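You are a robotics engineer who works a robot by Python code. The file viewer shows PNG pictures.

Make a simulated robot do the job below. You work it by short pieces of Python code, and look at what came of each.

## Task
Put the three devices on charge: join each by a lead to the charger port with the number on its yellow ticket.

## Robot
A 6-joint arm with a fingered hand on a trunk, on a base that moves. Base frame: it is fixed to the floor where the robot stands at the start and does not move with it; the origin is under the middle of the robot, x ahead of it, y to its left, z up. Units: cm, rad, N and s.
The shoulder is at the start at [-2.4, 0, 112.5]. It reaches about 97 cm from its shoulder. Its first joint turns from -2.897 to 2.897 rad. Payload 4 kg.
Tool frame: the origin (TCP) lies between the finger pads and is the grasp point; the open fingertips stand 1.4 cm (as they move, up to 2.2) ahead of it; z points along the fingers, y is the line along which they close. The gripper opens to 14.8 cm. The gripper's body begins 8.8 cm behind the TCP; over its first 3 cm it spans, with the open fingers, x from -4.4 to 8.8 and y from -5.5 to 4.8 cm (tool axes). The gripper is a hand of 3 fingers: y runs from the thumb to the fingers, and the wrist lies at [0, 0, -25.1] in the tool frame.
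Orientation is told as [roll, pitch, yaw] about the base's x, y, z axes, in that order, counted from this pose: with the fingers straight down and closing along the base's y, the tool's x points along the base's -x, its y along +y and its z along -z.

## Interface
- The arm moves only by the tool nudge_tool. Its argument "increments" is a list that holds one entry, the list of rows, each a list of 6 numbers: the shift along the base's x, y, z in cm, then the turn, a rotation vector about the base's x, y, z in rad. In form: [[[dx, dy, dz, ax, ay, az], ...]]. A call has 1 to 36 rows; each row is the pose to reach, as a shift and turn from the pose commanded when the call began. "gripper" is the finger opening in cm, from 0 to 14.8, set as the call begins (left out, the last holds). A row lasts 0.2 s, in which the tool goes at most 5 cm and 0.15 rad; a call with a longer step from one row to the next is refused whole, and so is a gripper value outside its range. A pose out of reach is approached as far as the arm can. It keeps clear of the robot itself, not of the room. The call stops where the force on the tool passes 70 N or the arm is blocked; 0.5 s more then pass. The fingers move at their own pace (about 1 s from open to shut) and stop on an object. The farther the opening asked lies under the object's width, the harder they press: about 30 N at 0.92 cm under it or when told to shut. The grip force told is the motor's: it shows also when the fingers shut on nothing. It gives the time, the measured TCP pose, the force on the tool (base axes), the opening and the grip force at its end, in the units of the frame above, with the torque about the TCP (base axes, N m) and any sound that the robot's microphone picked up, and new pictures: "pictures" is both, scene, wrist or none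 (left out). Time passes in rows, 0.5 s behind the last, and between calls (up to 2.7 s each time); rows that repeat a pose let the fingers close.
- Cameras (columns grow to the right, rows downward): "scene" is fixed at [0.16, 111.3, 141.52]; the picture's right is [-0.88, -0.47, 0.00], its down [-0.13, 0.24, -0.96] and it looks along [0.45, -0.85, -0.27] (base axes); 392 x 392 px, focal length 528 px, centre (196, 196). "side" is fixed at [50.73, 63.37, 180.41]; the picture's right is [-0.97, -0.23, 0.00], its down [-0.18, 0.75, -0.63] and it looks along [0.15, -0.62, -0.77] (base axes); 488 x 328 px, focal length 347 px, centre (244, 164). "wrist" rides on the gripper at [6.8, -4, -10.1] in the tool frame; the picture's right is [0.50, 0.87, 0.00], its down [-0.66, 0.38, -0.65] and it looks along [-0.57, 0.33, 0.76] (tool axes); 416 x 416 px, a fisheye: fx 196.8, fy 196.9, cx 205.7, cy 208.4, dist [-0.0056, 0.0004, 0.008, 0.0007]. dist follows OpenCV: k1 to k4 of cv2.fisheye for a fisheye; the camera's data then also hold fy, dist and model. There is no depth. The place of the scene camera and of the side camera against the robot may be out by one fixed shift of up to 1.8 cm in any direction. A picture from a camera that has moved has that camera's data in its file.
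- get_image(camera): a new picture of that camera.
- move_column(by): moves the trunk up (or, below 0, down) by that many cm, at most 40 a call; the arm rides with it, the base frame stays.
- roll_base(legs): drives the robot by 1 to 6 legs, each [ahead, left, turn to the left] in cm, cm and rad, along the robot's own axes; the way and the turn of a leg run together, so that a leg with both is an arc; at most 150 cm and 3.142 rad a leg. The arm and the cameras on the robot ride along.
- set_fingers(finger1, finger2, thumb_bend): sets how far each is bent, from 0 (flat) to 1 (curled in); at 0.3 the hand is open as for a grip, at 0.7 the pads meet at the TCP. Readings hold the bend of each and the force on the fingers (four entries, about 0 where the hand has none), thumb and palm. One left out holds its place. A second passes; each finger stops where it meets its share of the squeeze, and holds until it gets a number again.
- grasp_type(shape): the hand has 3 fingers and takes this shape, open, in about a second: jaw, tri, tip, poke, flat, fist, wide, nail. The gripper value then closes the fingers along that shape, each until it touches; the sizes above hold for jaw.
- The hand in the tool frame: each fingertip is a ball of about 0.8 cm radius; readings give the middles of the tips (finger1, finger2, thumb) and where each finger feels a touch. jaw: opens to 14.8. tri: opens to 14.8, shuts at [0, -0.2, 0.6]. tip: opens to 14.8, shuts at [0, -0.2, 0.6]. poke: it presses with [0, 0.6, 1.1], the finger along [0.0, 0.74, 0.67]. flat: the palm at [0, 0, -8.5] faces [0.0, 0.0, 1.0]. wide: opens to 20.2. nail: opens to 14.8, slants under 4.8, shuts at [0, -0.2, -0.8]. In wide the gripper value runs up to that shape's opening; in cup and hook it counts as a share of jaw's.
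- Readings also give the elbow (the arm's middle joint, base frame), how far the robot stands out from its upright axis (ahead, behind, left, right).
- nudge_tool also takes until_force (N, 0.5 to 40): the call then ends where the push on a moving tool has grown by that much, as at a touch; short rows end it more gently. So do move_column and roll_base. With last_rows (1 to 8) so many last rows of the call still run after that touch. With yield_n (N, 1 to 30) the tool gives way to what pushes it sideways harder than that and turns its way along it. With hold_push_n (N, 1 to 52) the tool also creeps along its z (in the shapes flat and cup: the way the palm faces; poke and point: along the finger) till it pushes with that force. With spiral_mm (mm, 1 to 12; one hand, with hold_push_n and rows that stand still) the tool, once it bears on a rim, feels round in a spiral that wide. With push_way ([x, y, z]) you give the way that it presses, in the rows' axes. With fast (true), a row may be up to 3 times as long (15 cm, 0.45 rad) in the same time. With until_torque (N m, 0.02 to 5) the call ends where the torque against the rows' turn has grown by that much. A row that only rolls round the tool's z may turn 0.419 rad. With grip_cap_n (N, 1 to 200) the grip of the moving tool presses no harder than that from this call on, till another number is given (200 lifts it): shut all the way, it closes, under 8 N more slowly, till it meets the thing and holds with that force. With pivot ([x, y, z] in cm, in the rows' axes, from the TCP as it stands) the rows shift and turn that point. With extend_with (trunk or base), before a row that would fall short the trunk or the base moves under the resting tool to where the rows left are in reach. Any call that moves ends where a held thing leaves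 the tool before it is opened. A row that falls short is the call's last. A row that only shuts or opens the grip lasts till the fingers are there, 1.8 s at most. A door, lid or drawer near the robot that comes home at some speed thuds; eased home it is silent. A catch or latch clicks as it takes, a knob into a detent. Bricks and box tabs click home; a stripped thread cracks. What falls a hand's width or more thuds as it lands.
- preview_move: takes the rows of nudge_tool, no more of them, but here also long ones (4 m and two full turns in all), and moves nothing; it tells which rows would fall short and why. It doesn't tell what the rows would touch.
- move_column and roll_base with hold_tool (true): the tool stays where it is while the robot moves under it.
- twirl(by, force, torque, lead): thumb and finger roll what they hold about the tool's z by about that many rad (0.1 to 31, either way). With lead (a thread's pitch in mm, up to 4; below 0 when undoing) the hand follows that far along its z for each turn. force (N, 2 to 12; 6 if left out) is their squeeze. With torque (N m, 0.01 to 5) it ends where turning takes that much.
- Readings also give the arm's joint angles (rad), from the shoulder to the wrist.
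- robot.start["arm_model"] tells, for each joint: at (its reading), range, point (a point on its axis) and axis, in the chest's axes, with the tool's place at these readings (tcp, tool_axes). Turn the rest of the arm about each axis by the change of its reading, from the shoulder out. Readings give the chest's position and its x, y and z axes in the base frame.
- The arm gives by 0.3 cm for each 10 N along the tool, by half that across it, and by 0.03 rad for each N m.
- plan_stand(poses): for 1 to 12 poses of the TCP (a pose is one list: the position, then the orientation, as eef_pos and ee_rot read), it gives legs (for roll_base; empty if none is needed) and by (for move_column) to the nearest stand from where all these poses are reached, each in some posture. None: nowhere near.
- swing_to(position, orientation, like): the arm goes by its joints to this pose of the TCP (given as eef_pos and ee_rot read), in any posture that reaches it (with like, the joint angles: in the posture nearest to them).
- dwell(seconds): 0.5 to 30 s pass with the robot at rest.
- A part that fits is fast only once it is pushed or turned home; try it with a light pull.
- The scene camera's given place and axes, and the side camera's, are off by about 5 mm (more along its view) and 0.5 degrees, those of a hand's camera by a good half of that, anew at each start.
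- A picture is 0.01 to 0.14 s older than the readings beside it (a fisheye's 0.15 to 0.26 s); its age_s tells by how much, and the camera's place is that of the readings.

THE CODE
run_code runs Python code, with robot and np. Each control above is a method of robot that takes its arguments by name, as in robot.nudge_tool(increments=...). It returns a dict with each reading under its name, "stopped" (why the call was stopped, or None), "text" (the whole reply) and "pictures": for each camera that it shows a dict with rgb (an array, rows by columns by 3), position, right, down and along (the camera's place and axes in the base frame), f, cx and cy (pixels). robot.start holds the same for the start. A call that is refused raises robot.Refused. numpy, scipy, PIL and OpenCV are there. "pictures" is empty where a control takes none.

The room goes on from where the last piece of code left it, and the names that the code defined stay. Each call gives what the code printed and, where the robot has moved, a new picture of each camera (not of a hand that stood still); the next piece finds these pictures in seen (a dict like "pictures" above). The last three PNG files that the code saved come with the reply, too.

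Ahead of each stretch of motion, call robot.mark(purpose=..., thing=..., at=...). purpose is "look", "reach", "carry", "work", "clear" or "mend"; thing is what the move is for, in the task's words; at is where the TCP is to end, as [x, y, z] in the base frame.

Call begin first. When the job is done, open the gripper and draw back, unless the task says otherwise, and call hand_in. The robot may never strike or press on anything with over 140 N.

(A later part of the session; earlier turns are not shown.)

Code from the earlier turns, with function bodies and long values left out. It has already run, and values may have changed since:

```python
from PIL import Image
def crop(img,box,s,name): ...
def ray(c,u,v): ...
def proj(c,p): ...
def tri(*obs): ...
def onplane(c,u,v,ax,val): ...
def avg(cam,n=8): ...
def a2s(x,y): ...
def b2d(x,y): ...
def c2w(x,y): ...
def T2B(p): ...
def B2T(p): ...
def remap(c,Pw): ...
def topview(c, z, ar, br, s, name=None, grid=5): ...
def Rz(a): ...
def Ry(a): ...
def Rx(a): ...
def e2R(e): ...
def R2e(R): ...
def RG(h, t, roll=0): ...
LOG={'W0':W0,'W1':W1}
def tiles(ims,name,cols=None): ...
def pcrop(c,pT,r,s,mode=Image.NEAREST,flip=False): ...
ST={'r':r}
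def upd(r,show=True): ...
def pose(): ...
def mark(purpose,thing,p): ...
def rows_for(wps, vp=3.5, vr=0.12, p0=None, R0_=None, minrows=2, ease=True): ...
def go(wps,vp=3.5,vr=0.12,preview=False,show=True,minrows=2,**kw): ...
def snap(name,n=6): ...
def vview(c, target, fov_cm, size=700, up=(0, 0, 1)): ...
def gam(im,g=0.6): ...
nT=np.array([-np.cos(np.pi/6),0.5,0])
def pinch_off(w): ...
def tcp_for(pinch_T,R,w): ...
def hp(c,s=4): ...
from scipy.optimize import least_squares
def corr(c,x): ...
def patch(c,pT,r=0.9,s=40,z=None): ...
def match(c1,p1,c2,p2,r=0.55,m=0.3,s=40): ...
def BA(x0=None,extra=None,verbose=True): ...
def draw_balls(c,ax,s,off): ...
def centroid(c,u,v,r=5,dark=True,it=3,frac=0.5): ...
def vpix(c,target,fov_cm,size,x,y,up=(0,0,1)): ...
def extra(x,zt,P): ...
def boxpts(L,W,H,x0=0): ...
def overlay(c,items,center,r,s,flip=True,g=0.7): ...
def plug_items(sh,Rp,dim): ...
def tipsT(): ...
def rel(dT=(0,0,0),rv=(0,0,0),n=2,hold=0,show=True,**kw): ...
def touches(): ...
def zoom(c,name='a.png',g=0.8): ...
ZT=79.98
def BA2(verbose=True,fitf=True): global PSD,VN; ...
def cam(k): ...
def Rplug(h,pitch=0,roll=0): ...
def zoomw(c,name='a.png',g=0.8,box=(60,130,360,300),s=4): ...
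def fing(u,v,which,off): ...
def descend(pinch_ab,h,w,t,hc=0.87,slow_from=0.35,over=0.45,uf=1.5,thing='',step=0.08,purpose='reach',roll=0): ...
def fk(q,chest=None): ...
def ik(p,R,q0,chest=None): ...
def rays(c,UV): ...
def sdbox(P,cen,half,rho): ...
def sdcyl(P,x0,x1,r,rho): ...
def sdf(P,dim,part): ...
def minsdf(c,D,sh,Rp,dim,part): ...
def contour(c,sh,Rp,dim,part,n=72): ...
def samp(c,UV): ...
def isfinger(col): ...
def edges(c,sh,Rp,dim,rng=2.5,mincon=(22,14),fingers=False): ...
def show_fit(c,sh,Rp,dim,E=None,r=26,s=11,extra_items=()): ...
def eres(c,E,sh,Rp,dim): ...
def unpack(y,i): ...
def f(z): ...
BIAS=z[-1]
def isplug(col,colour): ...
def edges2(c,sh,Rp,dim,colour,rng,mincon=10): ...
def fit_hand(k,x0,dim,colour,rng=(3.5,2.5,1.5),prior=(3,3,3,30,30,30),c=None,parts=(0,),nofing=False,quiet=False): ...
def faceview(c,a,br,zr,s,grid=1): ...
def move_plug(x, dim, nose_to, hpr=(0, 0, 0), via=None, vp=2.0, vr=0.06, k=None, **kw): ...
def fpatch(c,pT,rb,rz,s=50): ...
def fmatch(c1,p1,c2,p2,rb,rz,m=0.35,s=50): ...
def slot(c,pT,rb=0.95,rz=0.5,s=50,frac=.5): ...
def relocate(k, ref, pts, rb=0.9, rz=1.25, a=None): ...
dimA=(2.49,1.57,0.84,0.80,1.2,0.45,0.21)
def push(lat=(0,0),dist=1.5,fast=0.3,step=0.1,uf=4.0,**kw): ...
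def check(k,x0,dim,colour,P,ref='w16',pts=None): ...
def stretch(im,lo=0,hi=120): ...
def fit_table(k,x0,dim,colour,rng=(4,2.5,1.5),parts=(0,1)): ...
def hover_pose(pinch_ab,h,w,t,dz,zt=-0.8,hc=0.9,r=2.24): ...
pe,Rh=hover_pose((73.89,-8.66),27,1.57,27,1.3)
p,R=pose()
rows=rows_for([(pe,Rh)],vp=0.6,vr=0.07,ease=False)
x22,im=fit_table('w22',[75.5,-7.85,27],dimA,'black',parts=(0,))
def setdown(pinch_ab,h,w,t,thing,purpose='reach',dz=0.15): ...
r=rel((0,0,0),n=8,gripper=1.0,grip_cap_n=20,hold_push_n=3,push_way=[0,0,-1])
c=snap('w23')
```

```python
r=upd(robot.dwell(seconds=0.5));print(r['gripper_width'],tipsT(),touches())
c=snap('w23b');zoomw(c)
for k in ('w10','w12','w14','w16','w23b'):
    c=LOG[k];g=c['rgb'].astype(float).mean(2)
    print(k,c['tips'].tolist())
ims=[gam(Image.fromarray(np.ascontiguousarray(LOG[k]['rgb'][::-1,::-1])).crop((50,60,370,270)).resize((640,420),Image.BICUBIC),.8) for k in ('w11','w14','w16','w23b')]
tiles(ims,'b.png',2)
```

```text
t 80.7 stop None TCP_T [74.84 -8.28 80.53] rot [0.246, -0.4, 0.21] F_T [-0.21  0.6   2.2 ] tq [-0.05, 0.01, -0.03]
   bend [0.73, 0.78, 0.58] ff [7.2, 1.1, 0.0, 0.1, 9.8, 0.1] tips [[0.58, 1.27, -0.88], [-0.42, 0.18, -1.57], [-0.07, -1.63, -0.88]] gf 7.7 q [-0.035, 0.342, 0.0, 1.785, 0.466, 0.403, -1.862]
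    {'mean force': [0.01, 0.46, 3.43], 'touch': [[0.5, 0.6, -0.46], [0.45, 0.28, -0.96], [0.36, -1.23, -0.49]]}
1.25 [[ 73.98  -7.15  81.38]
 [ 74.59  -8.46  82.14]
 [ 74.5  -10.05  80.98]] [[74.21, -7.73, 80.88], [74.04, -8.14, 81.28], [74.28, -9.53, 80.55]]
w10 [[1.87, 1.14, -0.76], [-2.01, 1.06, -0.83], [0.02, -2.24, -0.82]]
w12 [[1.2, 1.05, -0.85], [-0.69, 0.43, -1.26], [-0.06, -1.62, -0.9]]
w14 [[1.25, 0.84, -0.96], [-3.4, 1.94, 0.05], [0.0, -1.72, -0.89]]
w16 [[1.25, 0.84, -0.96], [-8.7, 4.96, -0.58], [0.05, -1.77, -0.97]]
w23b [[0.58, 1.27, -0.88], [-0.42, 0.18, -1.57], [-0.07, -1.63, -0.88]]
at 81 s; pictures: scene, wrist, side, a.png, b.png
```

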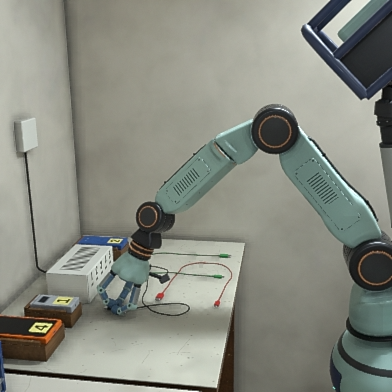

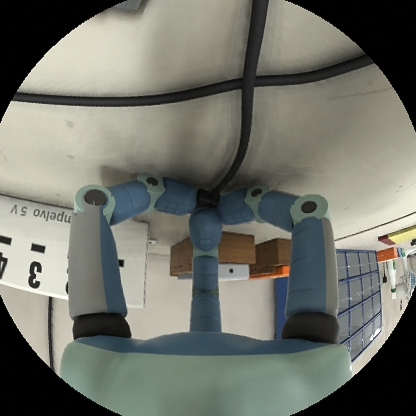

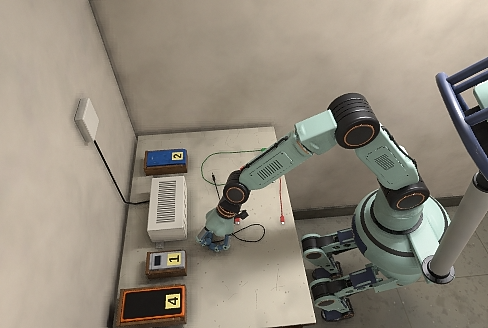

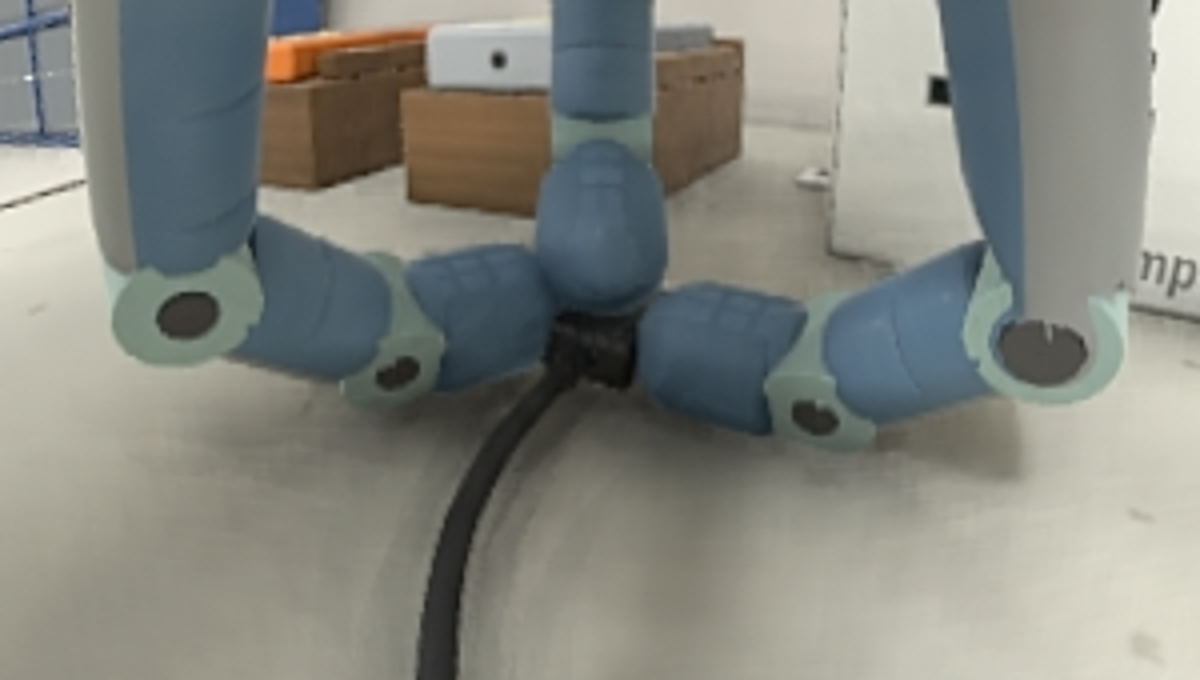

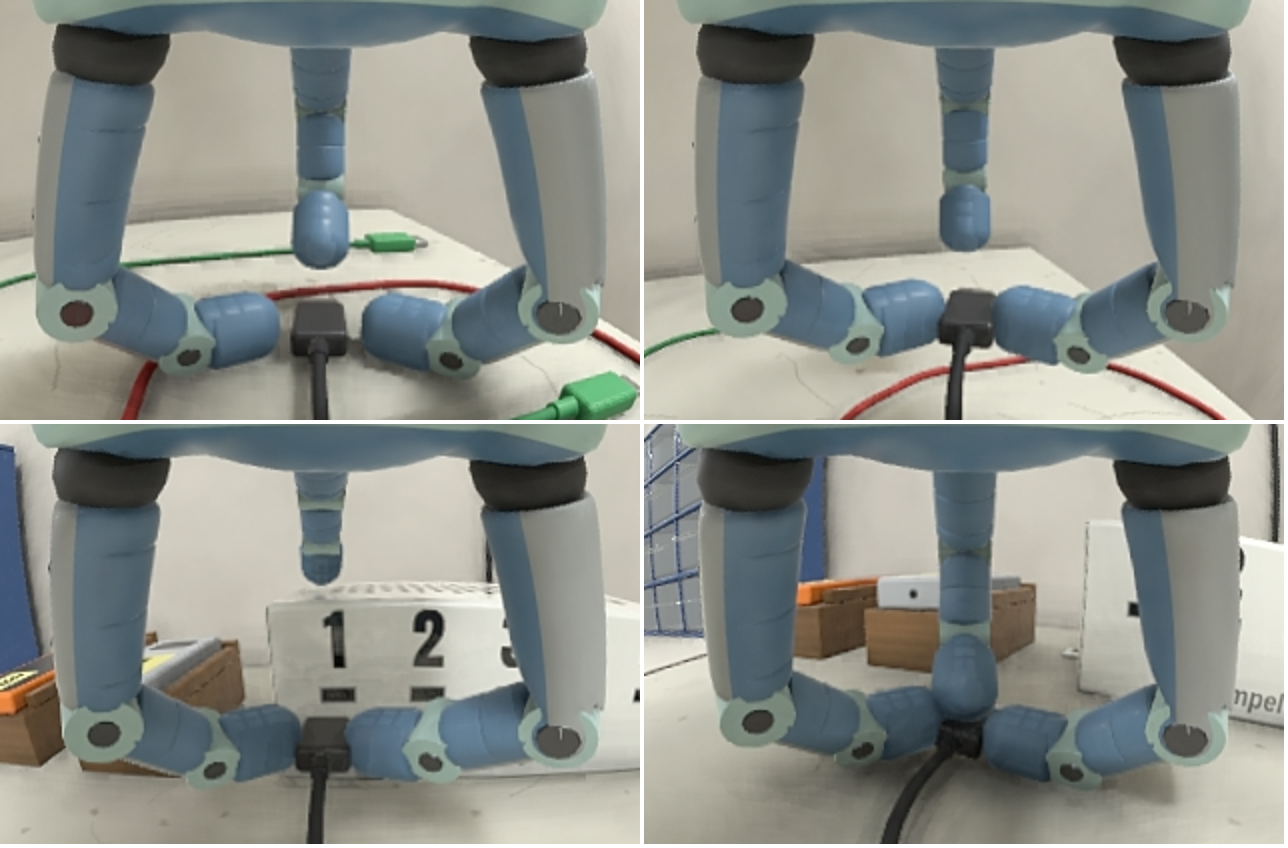

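```python
mark('mend','black lead, USB-A plug',pose()[0]+np.array([0,0,3.0]))
rows=[[0,0,z,0,0,0] for z in (0.03,0.08,0.15,0.3,0.5,0.9,1.6,2.4,2.9,3.0)]
r=upd(robot.nudge_tool(increments=[rows],gripper=4.2));print(r['gripper_width'],tipsT(),touches())
r=upd(robot.set_fingers(finger1=1.0,thumb_bend=1.0,finger2=0.0))
r=upd(robot.dwell(seconds=1.0))
c=snap('w24');zoomw(c)
```

```text
t 84.1 stop None TCP_T [74.92 -8.27 83.24] rot [0.248, -0.4, 0.208] F_T [0.48 0.79 0.4 ] tq [-0.01, 0.0, 0.01]
   bend [0.62, 0.63, 0.51] ff [0.0, 0.0, 0.0, 0.0, 0.1, 0.0] tips [[2.59, 1.36, -0.84], [-2.53, 1.48, -0.78], [0.04, -2.91, -0.77]] gf 0.0 q [-0.033, 0.297, 0.0, 1.765, 0.41, 0.464, -1.801]
    {"joints allow a turn about the tool's z of": [4.712, -1.222]}
4.2 [[ 72.25  -6.81  83.29]
 [ 76.96  -7.27  85.26]
 [ 74.5  -11.25  83.25]] []
t 85.4 stop None TCP_T [74.92 -8.26 83.24] rot [0.248, -0.4, 0.208] F_T [0.76 0.37 0.8 ] tq [-0.02, -0.01, 0.03]
   bend [0.75, 0.38, 0.83] ff [0.0, 0.0, 0.1, 0.0, 0.0, 0.1] tips [[1.0, 1.07, -1.63], [-5.87, 3.35, -0.2], [-0.02, 0.41, -1.6]] gf 0.0 q [-0.033, 0.297, 0.0, 1.765, 0.41, 0.464, -1.801]
    {'mean force': [-0.04, -0.05, -0.03]}
t 86.4 stop None TCP_T [74.92 -8.26 83.24] rot [0.248, -0.4, 0.208] F_T [ 0.38 -0.13 -0.7 ] tq [-0.02, 0.04, -0.01]
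   bend [0.75, 0.29, 0.97] ff [0.0, 0.1, 0.0, 0.0, 0.0, 0.0] tips [[1.2, 0.83, -1.85], [-7.34, 4.27, -0.22], [0.05, 2.23, -2.76]] gf 0.0 q [-0.033, 0.297, 0.0, 1.765, 0.41, 0.464, -1.801]
    {'mean force': [-0.31, 0.01, 0.05]}
at 86 s; pictures: scene, wrist, side, a.png
```

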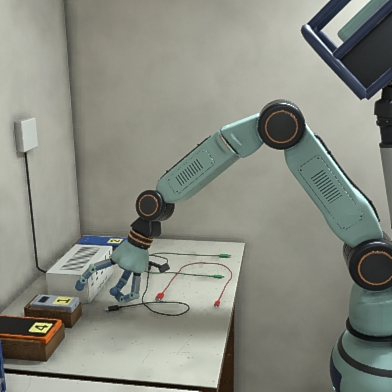

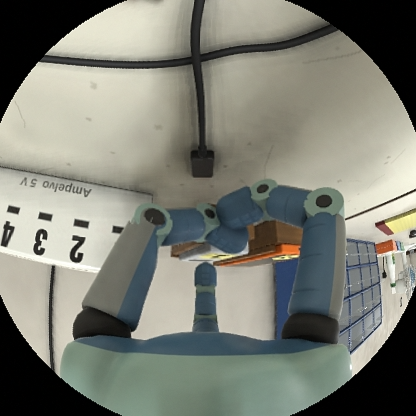

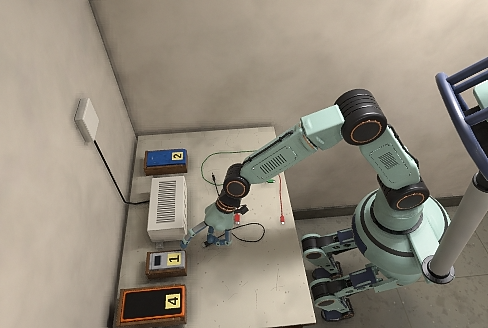

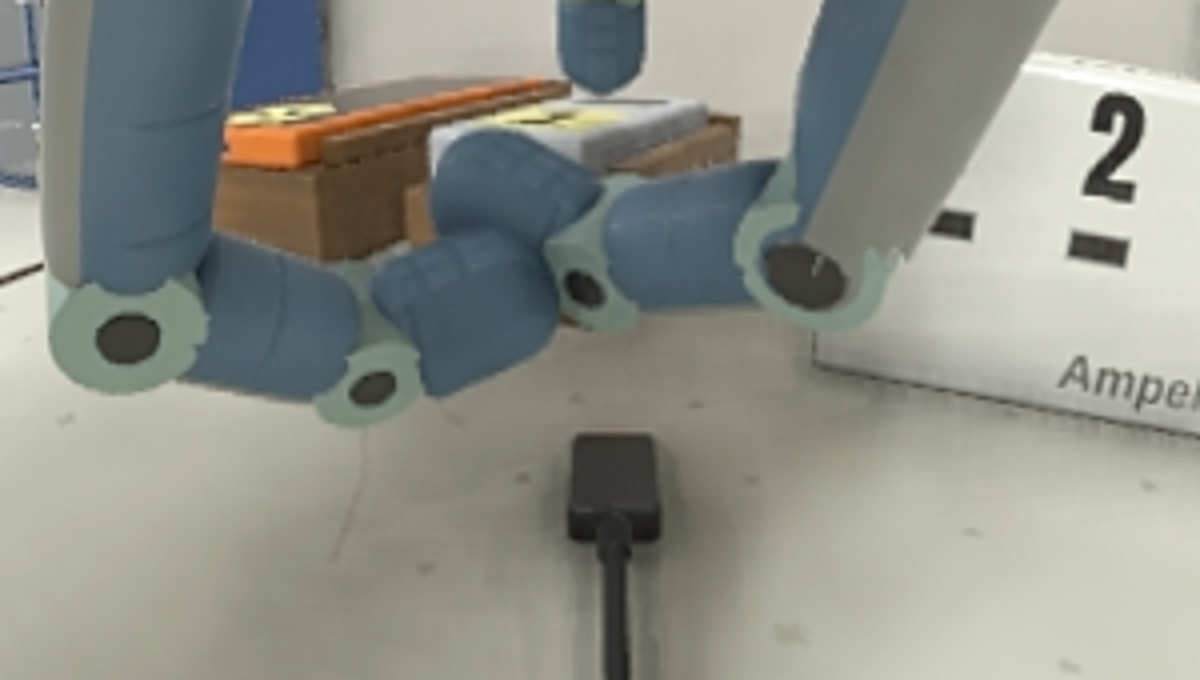

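```python
x24,im=fit_table('w24',[75.7,-8.2,25],dimA,'black',parts=(0,),rng=(5,3,1.5));im.save('a.png')
c=LOG['w24']
for w,d_,m_ in (('thumb',(209,212),(153,216)),('f1',(262,188),(323,201))):
    print(w,'dist',fing(*centroid(c,*d_,7),w,0.85),'mid',fing(*centroid(c,*m_,13),w,0.95))
mark('mend','black lead, USB-A plug',pose()[0])
r=rel((0,0,0),n=8,gripper=4.2,grip_cap_n=10);print(r['gripper_width'],tipsT())
```

```text
w24 shoulder [76.09 -7.99 80.23] h,pitch,roll [25.58  1.22 -0.05] sd [0.06 0.03 0.03 0.35 0.62 0.44] nose [76.81 -7.65 80.25] rms 1.19 63
thumb dist [ 0.23 -2.07] mid [ 3.04 -3.92]
f1 dist [ 3.68 -2.13] mid [ 5.88 -4.51]
t 88.1 stop None TCP_T [74.92 -8.26 83.24] rot [0.248, -0.4, 0.208] F_T [0.79 0.15 0.4 ] tq [0.0, 0.04, -0.02]
   bend [0.63, 0.62, 0.52] ff [0.0, 0.0, 0.1, 0.1, 0.1, 0.1] tips [[2.5, 1.52, -0.87], [-2.64, 1.48, -0.75], [0.04, -2.97, -0.81]] gf 0.0 q [-0.033, 0.297, 0.0, 1.765, 0.41, 0.464, -1.801]
    {'mean force': [0.04, -0.02, -0.12], "joints allow a turn about the tool's z of": [4.712, -1.222]}
4.17 [[ 72.32  -6.67  83.39]
 [ 77.06  -7.27  85.27]
 [ 74.47 -11.31  83.28]]
at 88 s; pictures: scene, wrist, side, a.png
```

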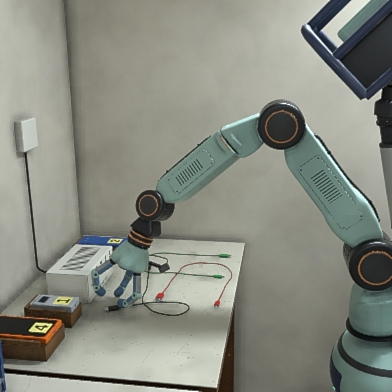

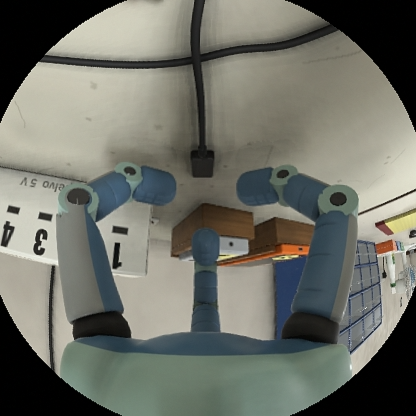

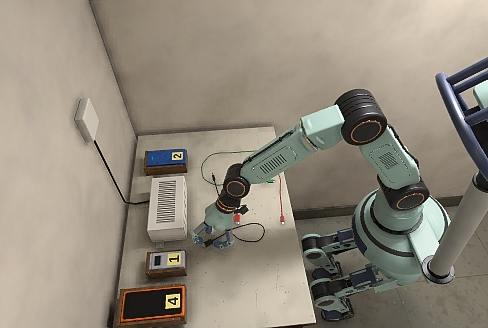

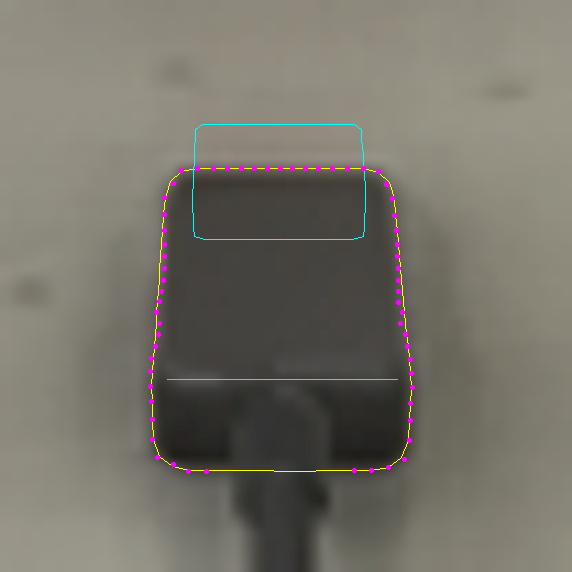

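```python
def fit_table(k,x0,dim,colour,rng=(4,2.5,1.5),parts=(0,)):
    c=cam(k);x=np.array(x0,float)
    un=lambda x:(T2B([x[0],x[1],ZT+dim[2]/2]),Rplug(x[2]))
    for rg in rng:
        E=edges2(c,*un(x),dim,colour,rg);E=E[np.isin(E[:,0],parts)]
        sh,Rp=un(x);cen=proj(c,sh+Rp@np.array([-dim[0]/2,0,0]));n=E[:,1:]-cen;n/=np.linalg.norm(n,axis=1)[:,None]
        E=E[~isfinger(samp(c,E[:,1:]+1.5*n))]
        s=least_squares(lambda x:(eres(c,E,*un(x),dim)-BIAS)/0.4,x,loss='soft_l1',x_scale=[.1,.1,2],max_nfev=25);x=s.x
    print(k,'shoulder,heading',x,'rms',np.sqrt(np.mean(s.fun**2)).round(2),len(E))
    return x,show_fit(c,*un(x),dim,E)
def pinch_at(x,back):return (x[0]-back*np.cos(np.radians(x[2])),x[1]-back*np.sin(np.radians(x[2])))
c=snap('w25');x25,im=fit_table('w25',[75.8,-8.1,25.5],dimA,'black')
pa=pinch_at(x25,1.65);pe,Rh=hover_pose(pa,x25[2],1.57,27,2.4)
rows=rows_for([(pe,Rh)],vp=0.3);r=upd(robot.nudge_tool(increments=[rows+[rows[-1]]*2],gripper=2.8),False)
r=upd(robot.set_fingers(finger2=0.0))
r=upd(robot.dwell(seconds=0.5));print(tipsT())
```

```text
w25 shoulder,heading [75.83 -8.11 25.6 ] rms 0.78 63
t 91.0 stop None TCP_T [75.38 -8.2  83.16] rot [0.248, -0.4, 0.208] F_T [ 0.51 -0.07  0.6 ] tq [0.02, 0.0, -0.01]
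   bend [0.68, 0.53, 0.56] ff [0.0, 0.0, 0.0, 0.0, 0.1, 0.0] tips [[1.84, 0.98, -0.9], [-3.63, 2.08, -0.11], [0.06, -2.25, -0.79]] gf 0.1 q [-0.035, 0.311, 0.0, 1.747, 0.405, 0.468, -1.794]
    {'mean force': [0.08, 0.09, -0.05]}
t 91.5 stop None TCP_T [75.38 -8.2  83.16] rot [0.248, -0.4, 0.208] F_T [-0.07 -0.19  0.4 ] tq [0.02, 0.02, -0.01]
   bend [0.68, 0.46, 0.56] ff [0.1, 0.0, 0.0, 0.0, 0.1, 0.0] tips [[1.84, 0.98, -0.9], [-4.75, 2.75, -0.11], [0.06, -2.25, -0.79]] gf 0.0 q [-0.035, 0.311, 0.0, 1.747, 0.405, 0.468, -1.794]
    {'mean force': [0.04, 0.17, 0.04]}
[[ 73.36  -7.22  83.47]
 [ 79.75  -6.09  85.73]
 [ 74.95 -10.54  83.33]]
at 91 s; pictures: scene, wrist, side
```

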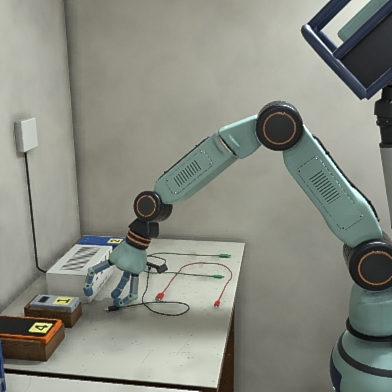

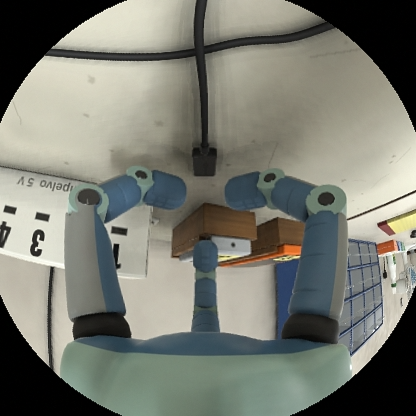

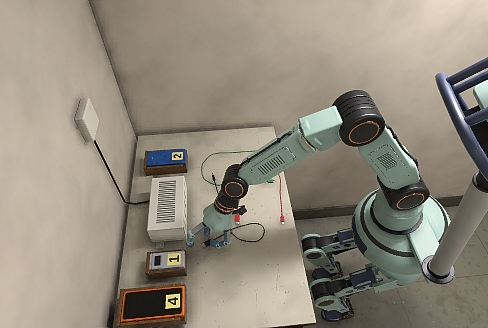

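```python
r=upd(robot.set_fingers(finger2=0.0),False);r=upd(robot.dwell(seconds=2.0));print(tipsT())
```

```text
t 94.8 stop None TCP_T [75.38 -8.2  83.16] rot [0.248, -0.4, 0.208] F_T [0.7  0.81 0.4 ] tq [-0.01, 0.01, 0.06]
   bend [0.68, 0.25, 0.52] ff [0.0, 0.1, 0.1, 0.1, 0.0, 0.0] tips [[1.84, 0.98, -0.9], [-7.56, 4.39, -0.38], [0.06, -2.25, -0.79]] gf 0.1 q [-0.035, 0.311, 0.0, 1.747, 0.405, 0.468, -1.794]
    {'mean force': [0.09, -0.01, 0.0]}
[[ 73.36  -7.22  83.47]
 [ 82.25  -4.87  87.44]
 [ 74.95 -10.54  83.33]]
at 95 s; pictures: scene, wrist, side
```

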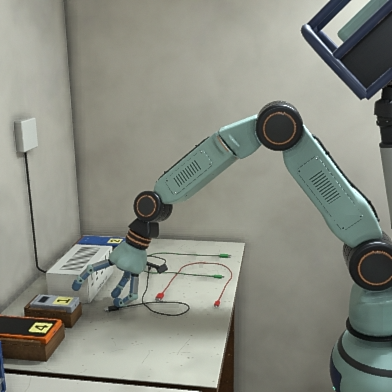

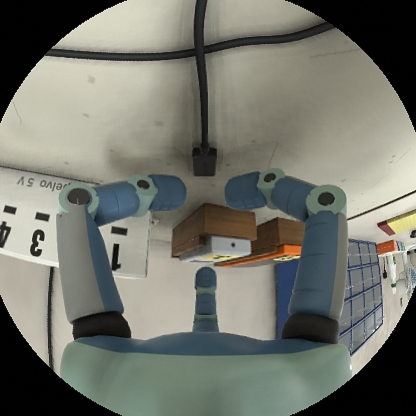

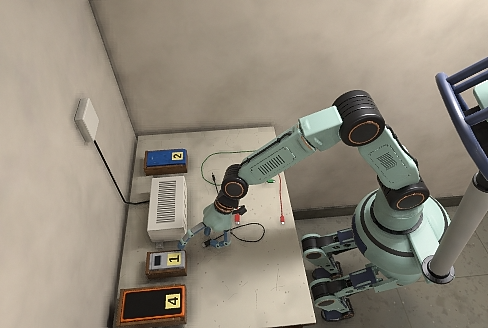

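```python
def joints_seen(k,tD=(143,184),tM=(78,199),fD=(270,177),fM=(327,199)):
    c=LOG[k];o=[]
    for w,d_,m_,i in (('thumb',tD,tM,2),('f1',fD,fM,0)):
        a=centroid(c,*d_,8);b=centroid(c,*m_,13)
        d=fing(*a,w,0.85);m=fing(*b,w,0.95);t=c['tips'][i];t=np.array([np.hypot(t[0],t[1]),t[2]])
        print(k,w,np.round(a,1),np.round(b,1),'mid',m,'dist',d,'tip',t,'L2',np.linalg.norm(m-d).round(2),'L3',np.linalg.norm(d-t).round(2),'slant',np.degrees(np.arctan2(d[0]-t[0],t[1]-d[1])).round(0))
c=snap('w26');joints_seen('w26');joints_seen('w16',(150,186),(86,197),(259,182),(314,200));joints_seen('w14',(149,178),(93,197),(259,183),(314,200))
r=upd(robot.set_fingers(finger2=0.0));r=upd(robot.dwell(seconds=1.0));print(tipsT())
c=snap('w27');zoomw(c)
```

```text
w26 thumb [142.9 183.9] [ 79.4 196.6] mid [ 6.26 -4.56] dist [ 4.04 -2.07] tip [ 2.25 -0.79] L2 3.33 L3 2.2 slant 55.0
w26 f1 [269.2 177.2] [325.6 198.5] mid [ 6.02 -4.44] dist [ 4.24 -1.51] tip [ 2.08 -0.9 ] L2 3.43 L3 2.24 slant 74.0
w16 thumb [150.3 186. ] [ 87.5 197. ] mid [ 5.96 -4.4 ] dist [ 3.66 -1.98] tip [ 1.77 -0.97] L2 3.34 L3 2.14 slant 62.0
w16 f1 [258.  182.2] [313.5 200.3] mid [ 5.53 -4.27] dist [ 3.59 -1.53] tip [ 1.51 -0.96] L2 3.36 L3 2.16 slant 75.0
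w14 thumb [148.2 177.9] [ 94.8 197.5] mid [ 5.68 -4.26] dist [ 3.92 -1.43] tip [ 1.72 -0.89] L2 3.34 L3 2.26 slant 76.0
w14 f1 [258.4 182.7] [313.8 200.6] mid [ 5.54 -4.29] dist [ 3.6  -1.59] tip [ 1.51 -0.96] L2 3.32 L3 2.19 slant 73.0
t 96.1 stop None TCP_T [75.38 -8.2  83.16] rot [0.248, -0.4, 0.208] F_T [-0.86 -0.34  0.1 ] tq [-0.01, 0.01, 0.0]
   bend [0.68, 0.15, 0.52] ff [0.0, 0.0, 0.1, 0.0, 0.0, 0.0] tips [[1.84, 0.98, -0.9], [-8.62, 4.93, -0.52], [0.06, -2.25, -0.79]] gf 0.0 q [-0.035, 0.311, 0.0, 1.747, 0.405, 0.468, -1.794]
    {'mean force': [0.11, 0.11, 0.15]}
t 97.1 stop None TCP_T [75.38 -8.2  83.16] rot [0.248, -0.4, 0.208] F_T [-0.16  0.16  0.2 ] tq [-0.01, 0.02, -0.05]
   bend [0.68, 0.12, 0.51] ff [0.1, 0.0, 0.1, 0.0, 0.1, 0.1] tips [[1.84, 0.98, -0.9], [-8.9, 5.17, -0.79], [0.06, -2.25, -0.79]] gf 0.3 q [-0.035, 0.311, 0.0, 1.747, 0.405, 0.468, -1.794]
    {'mean force': [0.05, -0.15, -0.21]}
[[ 73.36  -7.22  83.47]
 [ 83.33  -4.34  88.5 ]
 [ 74.95 -10.54  83.33]]
at 97 s; pictures: scene, wrist, side, a.png
```

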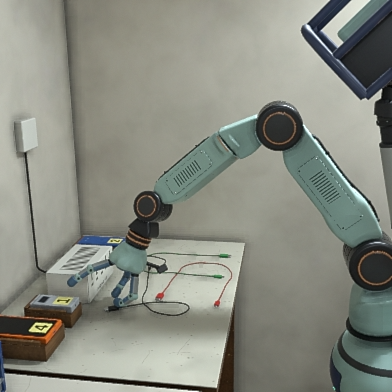

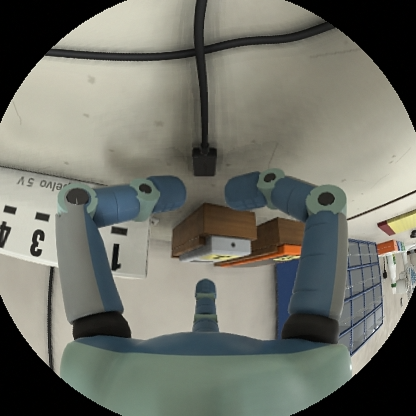

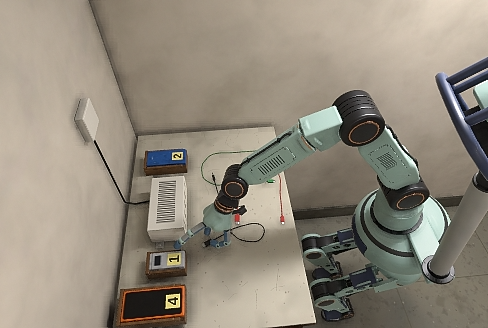

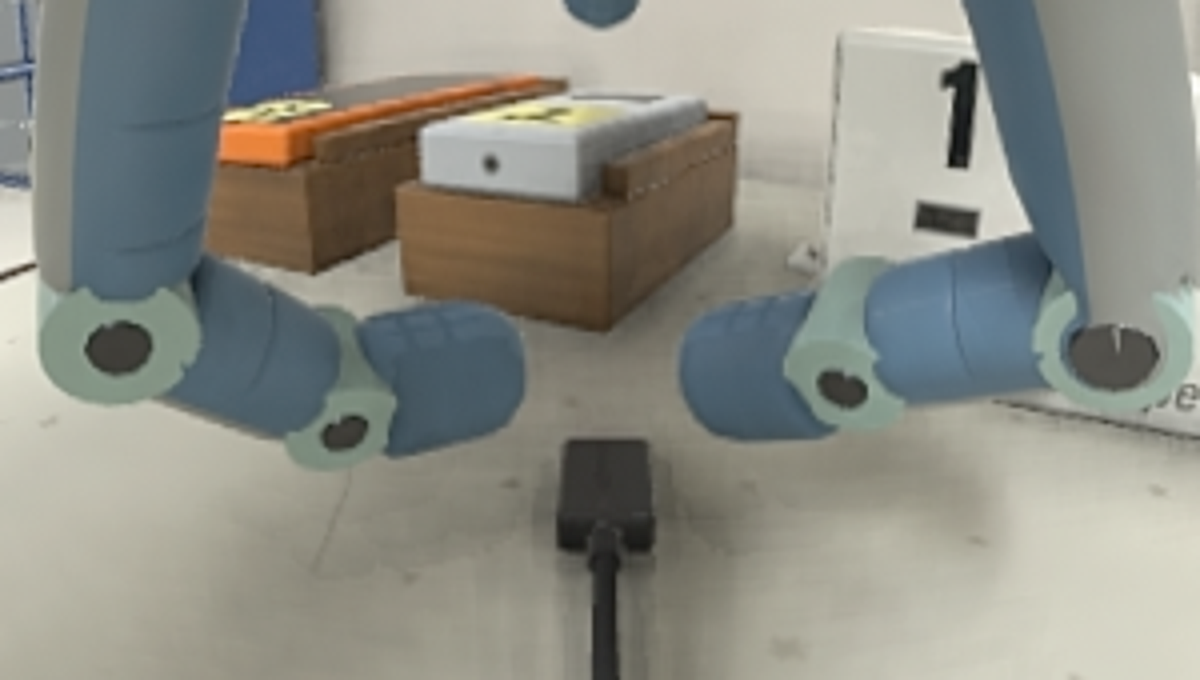

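```python
r=setdown(pa,x25[2],1.57,27,'black lead, USB-A plug','mend')
r=rel((0,0,-0.1),n=1);print(tipsT(),touches())
r=upd(robot.set_fingers(finger1=1.0,thumb_bend=1.0));print(tipsT(),touches())
c=snap('w28');zoom(c)
```

```text
t 99.7 stop None TCP_T [75.37 -8.5  80.55] rot [0.25, -0.409, 0.198] F_T [ 0.81 -0.7   2.5 ] tq [-0.07, -0.02, 0.04]
   bend [0.68, 0.03, 0.51] ff [0.0, 0.1, 0.0, 0.0, 2.8, 0.0] tips [[1.84, 0.98, -0.9], [-9.61, 5.66, -1.35], [0.01, -2.08, -0.91]] gf 1.7 q [-0.033, 0.344, 0.0, 1.777, 0.464, 0.401, -1.855]
    {'mean force': [0.54, -0.21, 1.83], 'touch': [None, None, [0.48, -1.99, 0.0]], "joints allow a turn about the tool's z of": [4.887, -1.047]}
[[ 73.36  -7.49  80.84]
 [ 83.74  -4.43  86.86]
 [ 74.92 -10.7   80.88]] [None, None, [74.87, -10.38, 79.91]]
t 100.0 stop None TCP_T [75.38 -8.52 80.52] rot [0.249, -0.409, 0.198] F_T [1.11 0.15 4.8 ] tq [-0.06, 0.03, 0.02]
   bend [0.68, 0.03, 0.52] ff [1.2, 0.0, 0.1, 0.1, 3.5, 0.0] tips [[1.88, 1.1, -0.89], [-9.61, 5.66, -1.35], [0.01, -2.08, -0.91]] gf 2.3 q [-0.033, 0.346, 0.0, 1.777, 0.468, 0.4, -1.859]
    {'touch': [[2.44, 0.83, -0.28], None, [0.54, -2.03, -0.01]], "joints allow a turn about the tool's z of": [4.887, -1.047]}
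[[ 73.33  -7.39  80.81]
 [ 83.74  -4.45  86.82]
 [ 74.92 -10.72  80.85]] [[73.07, -7.46, 79.99], None, [74.82, -10.43, 79.86]]
t 101.0 stop None TCP_T [75.27 -8.64 80.55] rot [0.248, -0.408, 0.198] F_T [-0.45 -0.69  5.9 ] tq [-0.05, 0.04, -0.01]
   bend [0.7, 0.03, 0.55] ff [1.4, 0.0, 0.0, 0.0, 5.5, 0.0] tips [[1.44, 0.89, -0.67], [-9.61, 5.66, -1.35], [0.03, -1.85, -0.82]] gf 3.7 q [-0.031, 0.344, 0.0, 1.777, 0.466, 0.4, -1.857]
    {'mean force': [0.41, -1.63, 5.1], 'touch': [[1.63, 0.46, -0.27], None, [0.55, -1.43, 0.02]]}
[[ 73.71  -7.73  80.78]
 [ 83.64  -4.57  86.84]
 [ 74.84 -10.6   80.85]] [[73.69, -8.04, 80.25], None, [74.73, -9.96, 79.99]]
at 101 s; pictures: scene, wrist, side, a.png
```

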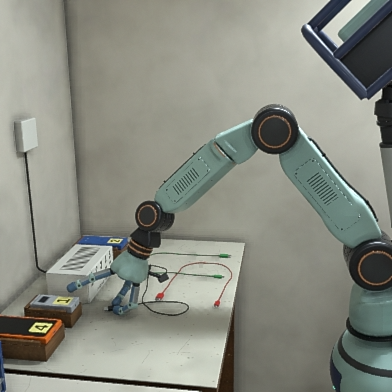

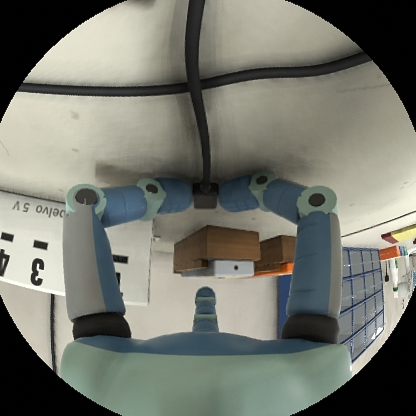

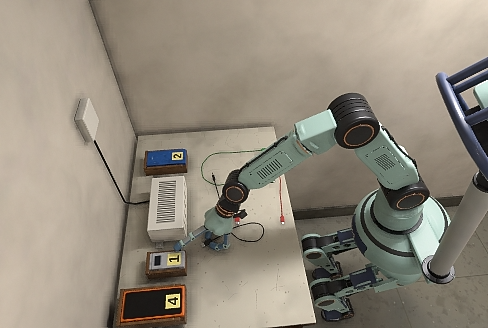

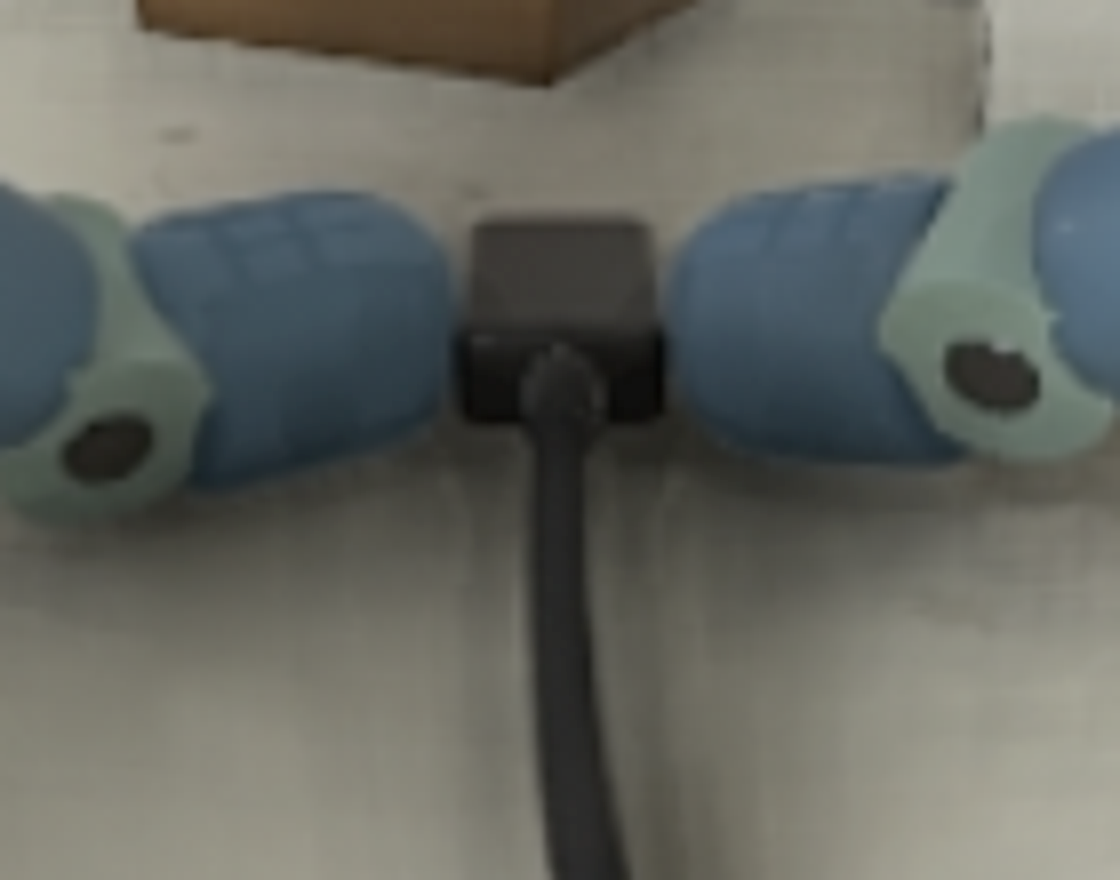

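```python
ims=[]
def small(c):return gam(Image.fromarray(np.ascontiguousarray(c['rgb'][::-1,::-1])).crop((135,180,285,275)).resize((600,380),Image.BICUBIC),.8)
for i in range(2):
    r=upd(robot.dwell(seconds=0.7));print(tipsT(),touches());ims.append(small(snap('w29_%d'%i,3)))
tiles(ims,'a.png',2)
```

```text
t 101.9 stop None TCP_T [75.26 -8.64 80.57] rot [0.248, -0.408, 0.198] F_T [-1.03 -2.08  5.1 ] tq [-0.07, 0.05, 0.03]
   bend [0.71, 0.03, 0.55] ff [1.8, 0.0, 0.0, 0.0, 5.4, 0.0] tips [[1.36, 0.81, -0.72], [-9.61, 5.66, -1.35], [0.03, -1.85, -0.82]] gf 3.8 q [-0.031, 0.344, 0.0, 1.777, 0.466, 0.401, -1.857]
    {'mean force': [0.2, -1.79, 5.63], 'touch': [[1.42, 0.43, -0.36], None, [0.52, -1.49, -0.02]]}
[[ 73.75  -7.82  80.85]
 [ 83.63  -4.57  86.86]
 [ 74.83 -10.59  80.87]] [[73.84, -8.11, 80.42], None, [74.73, -10.03, 80.05]]
t 102.6 stop None TCP_T [75.26 -8.64 80.57] rot [0.248, -0.408, 0.198] F_T [-0.24 -1.61  4.4 ] tq [-0.07, 0.02, 0.01]
   bend [0.71, 0.03, 0.55] ff [1.7, 0.1, 0.1, 0.0, 5.4, 0.0] tips [[1.36, 0.81, -0.72], [-9.61, 5.66, -1.35], [0.03, -1.85, -0.82]] gf 3.7 q [-0.031, 0.344, 0.0, 1.777, 0.466, 0.401, -1.857]
    {'mean force': [0.53, -1.4, 5.62], 'touch': [[1.49, 0.45, -0.28], None, [0.38, -1.41, 0.04]]}
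[[ 73.75  -7.82  80.85]
 [ 83.63  -4.57  86.86]
 [ 74.83 -10.59  80.87]] [[73.81, -8.07, 80.33], None, [74.89, -9.96, 80.07]]
at 103 s; pictures: scene, wrist, side, a.png
```

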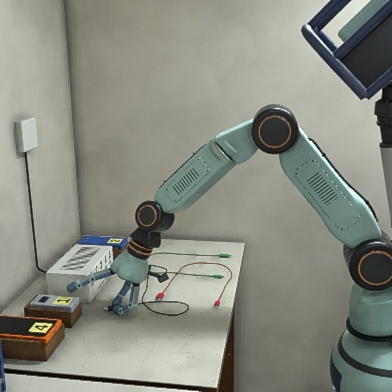

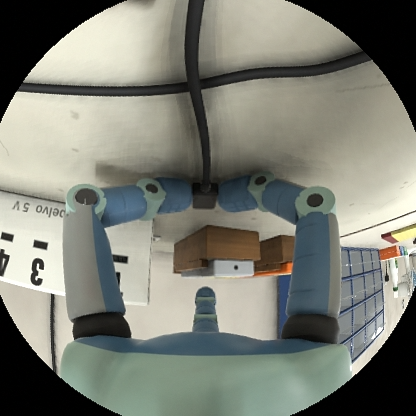

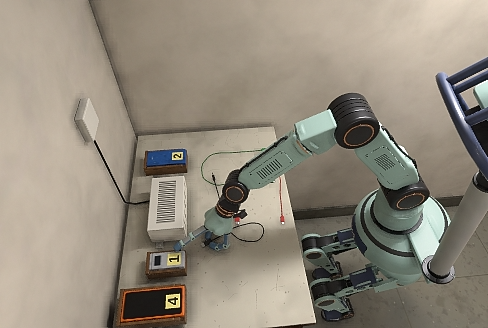

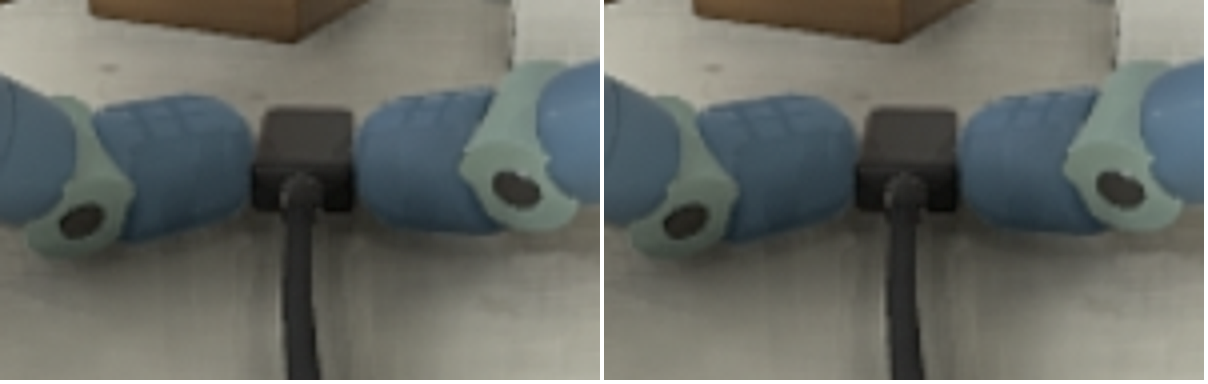

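```python
r=rel((0,0,0.03),n=1,grip_cap_n=18,show=False)
ims=[]
r=upd(robot.set_fingers(finger1=1.0,thumb_bend=1.0));print(tipsT(),touches());ims.append(small(snap('w30',3)))
r=upd(robot.dwell(seconds=0.7));print(tipsT(),touches());ims.append(small(snap('w30b',3)))
tiles(ims,'a.png',2)
```

```text
t 103.8 stop None TCP_T [75.25 -8.71 80.93] rot [0.247, -0.411, 0.197] F_T [-2.21 -2.41 11.3 ] tq [-0.17, -0.01, -0.02]
   bend [0.7, 0.03, 0.6] ff [6.1, 0.1, 0.0, 0.1, 17.5, 0.0] tips [[1.32, 0.99, -0.29], [-9.61, 5.66, -1.35], [0.06, -1.42, -0.43]] gf 11.8 q [-0.031, 0.339, 0.0, 1.778, 0.459, 0.401, -1.85]
    {'mean force': [-0.46, -3.05, 9.11], 'touch': [[0.94, 0.47, -0.27], None, [0.35, -1.2, 0.24]]}
[[ 73.96  -7.64  80.88]
 [ 83.61  -4.64  87.24]
 [ 74.97 -10.16  80.97]] [[74.3, -8.18, 80.9], None, [74.99, -9.79, 80.31]]
t 104.5 stop None TCP_T [75.25 -8.71 80.93] rot [0.247, -0.411, 0.197] F_T [-1.99 -2.38 12.2 ] tq [-0.17, -0.02, 0.02]
   bend [0.7, 0.03, 0.6] ff [6.2, 0.0, 0.0, 0.2, 17.5, 0.0] tips [[1.32, 0.99, -0.29], [-9.61, 5.66, -1.35], [0.06, -1.42, -0.43]] gf 11.7 q [-0.031, 0.339, 0.0, 1.778, 0.457, 0.401, -1.848]
    {'mean force': [-1.44, -3.43, 11.18], 'touch': [[0.97, 0.43, -0.3], None, [0.38, -1.19, 0.16]]}
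[[ 73.96  -7.64  80.88]
 [ 83.61  -4.64  87.24]
 [ 74.97 -10.16  80.97]] [[74.26, -8.23, 80.91], None, [74.93, -9.79, 80.37]]
at 105 s; pictures: scene, wrist, side, a.png
```

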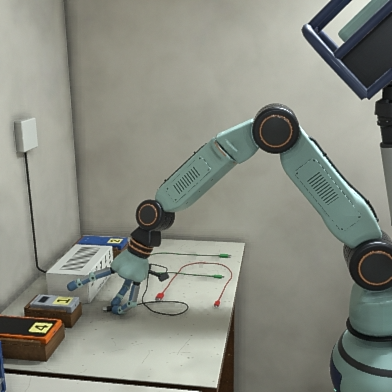

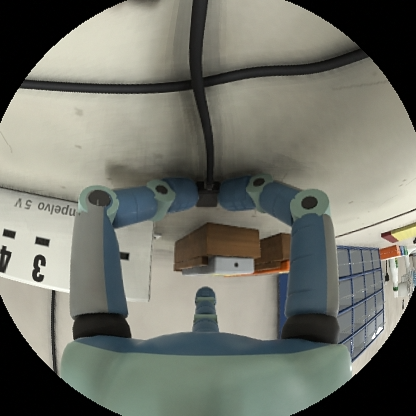

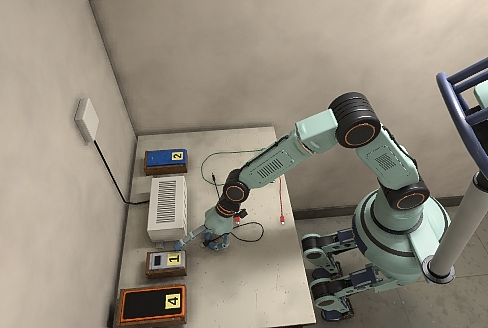

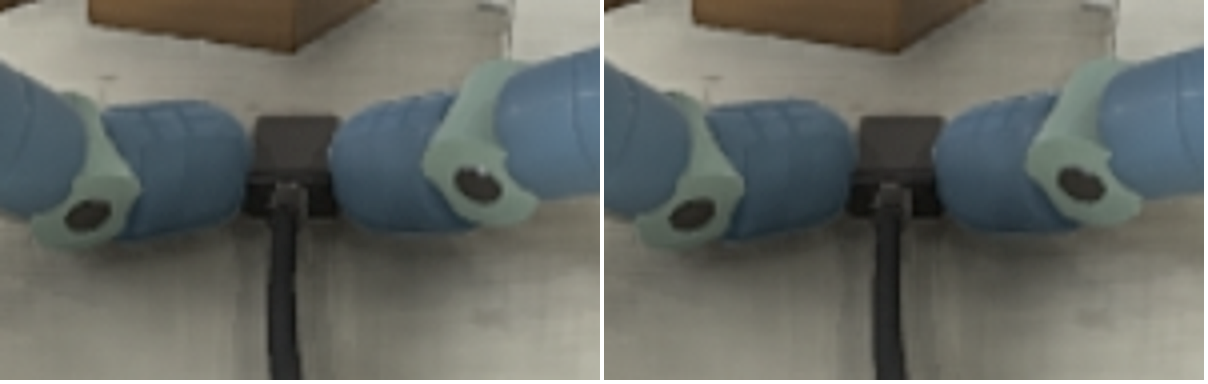

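```python
mark('carry','black lead, USB-A plug',pose()[0]+np.array([0,0,2.0]))
rows=[[0,0,z,0,0,0] for z in (0.25,0.6,1.1,1.6,2.0,2.2)]
r=upd(robot.nudge_tool(increments=[rows],grip_cap_n=12));print(tipsT(),touches())
ims=[small(snap('w31',3))]
r=upd(robot.dwell(seconds=0.7));print(tipsT(),touches());c=snap('w31',8);ims.append(small(c))
tiles(ims,'a.png',2)
```

```text
t 106.1 stop None TCP_T [75.46 -8.49 82.67] rot [0.251, -0.409, 0.197] F_T [0.98 0.08 0.1 ] tq [-0.03, 0.01, 0.0]
   bend [0.71, 0.03, 0.6] ff [3.2, 0.0, 0.0, 0.0, 3.4, 0.0] tips [[1.12, 0.88, -0.5], [-9.61, 5.66, -1.35], [-0.07, -1.71, -0.11]] gf 3.3 q [-0.033, 0.314, 0.0, 1.759, 0.424, 0.443, -1.808]
    {'touch': [[0.93, 0.21, 0.24], None, [0.22, -1.23, 0.07]], "joints allow a turn about the tool's z of": [4.712, -1.222]}
[[ 74.27  -7.59  82.87]
 [ 83.83  -4.43  88.98]
 [ 75.42 -10.18  82.41]] [[74.72, -8.12, 82.13], None, [75.25, -9.64, 82.24]]
t 106.8 stop None TCP_T [75.47 -8.49 82.66] rot [0.251, -0.409, 0.197] F_T [-0.44  0.57  0.  ] tq [0.0, 0.03, 0.0]
   bend [0.71, 0.03, 0.6] ff [3.1, 0.0, 0.0, 0.1, 3.4, 0.0] tips [[1.16, 0.77, -0.49], [-9.61, 5.66, -1.35], [-0.07, -1.71, -0.11]] gf 3.1 q [-0.033, 0.314, 0.0, 1.759, 0.424, 0.443, -1.81]
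    {'mean force': [0.12, -0.16, -0.45], 'touch': [[0.88, 0.2, 0.32], None, [0.36, -1.36, 0.13]]}
[[ 74.24  -7.69  82.81]
 [ 83.84  -4.43  88.97]
 [ 75.43 -10.18  82.4 ]] [[74.81, -8.12, 82.07], None, [75.15, -9.74, 82.09]]
at 107 s; pictures: scene, wrist, side, a.png
```

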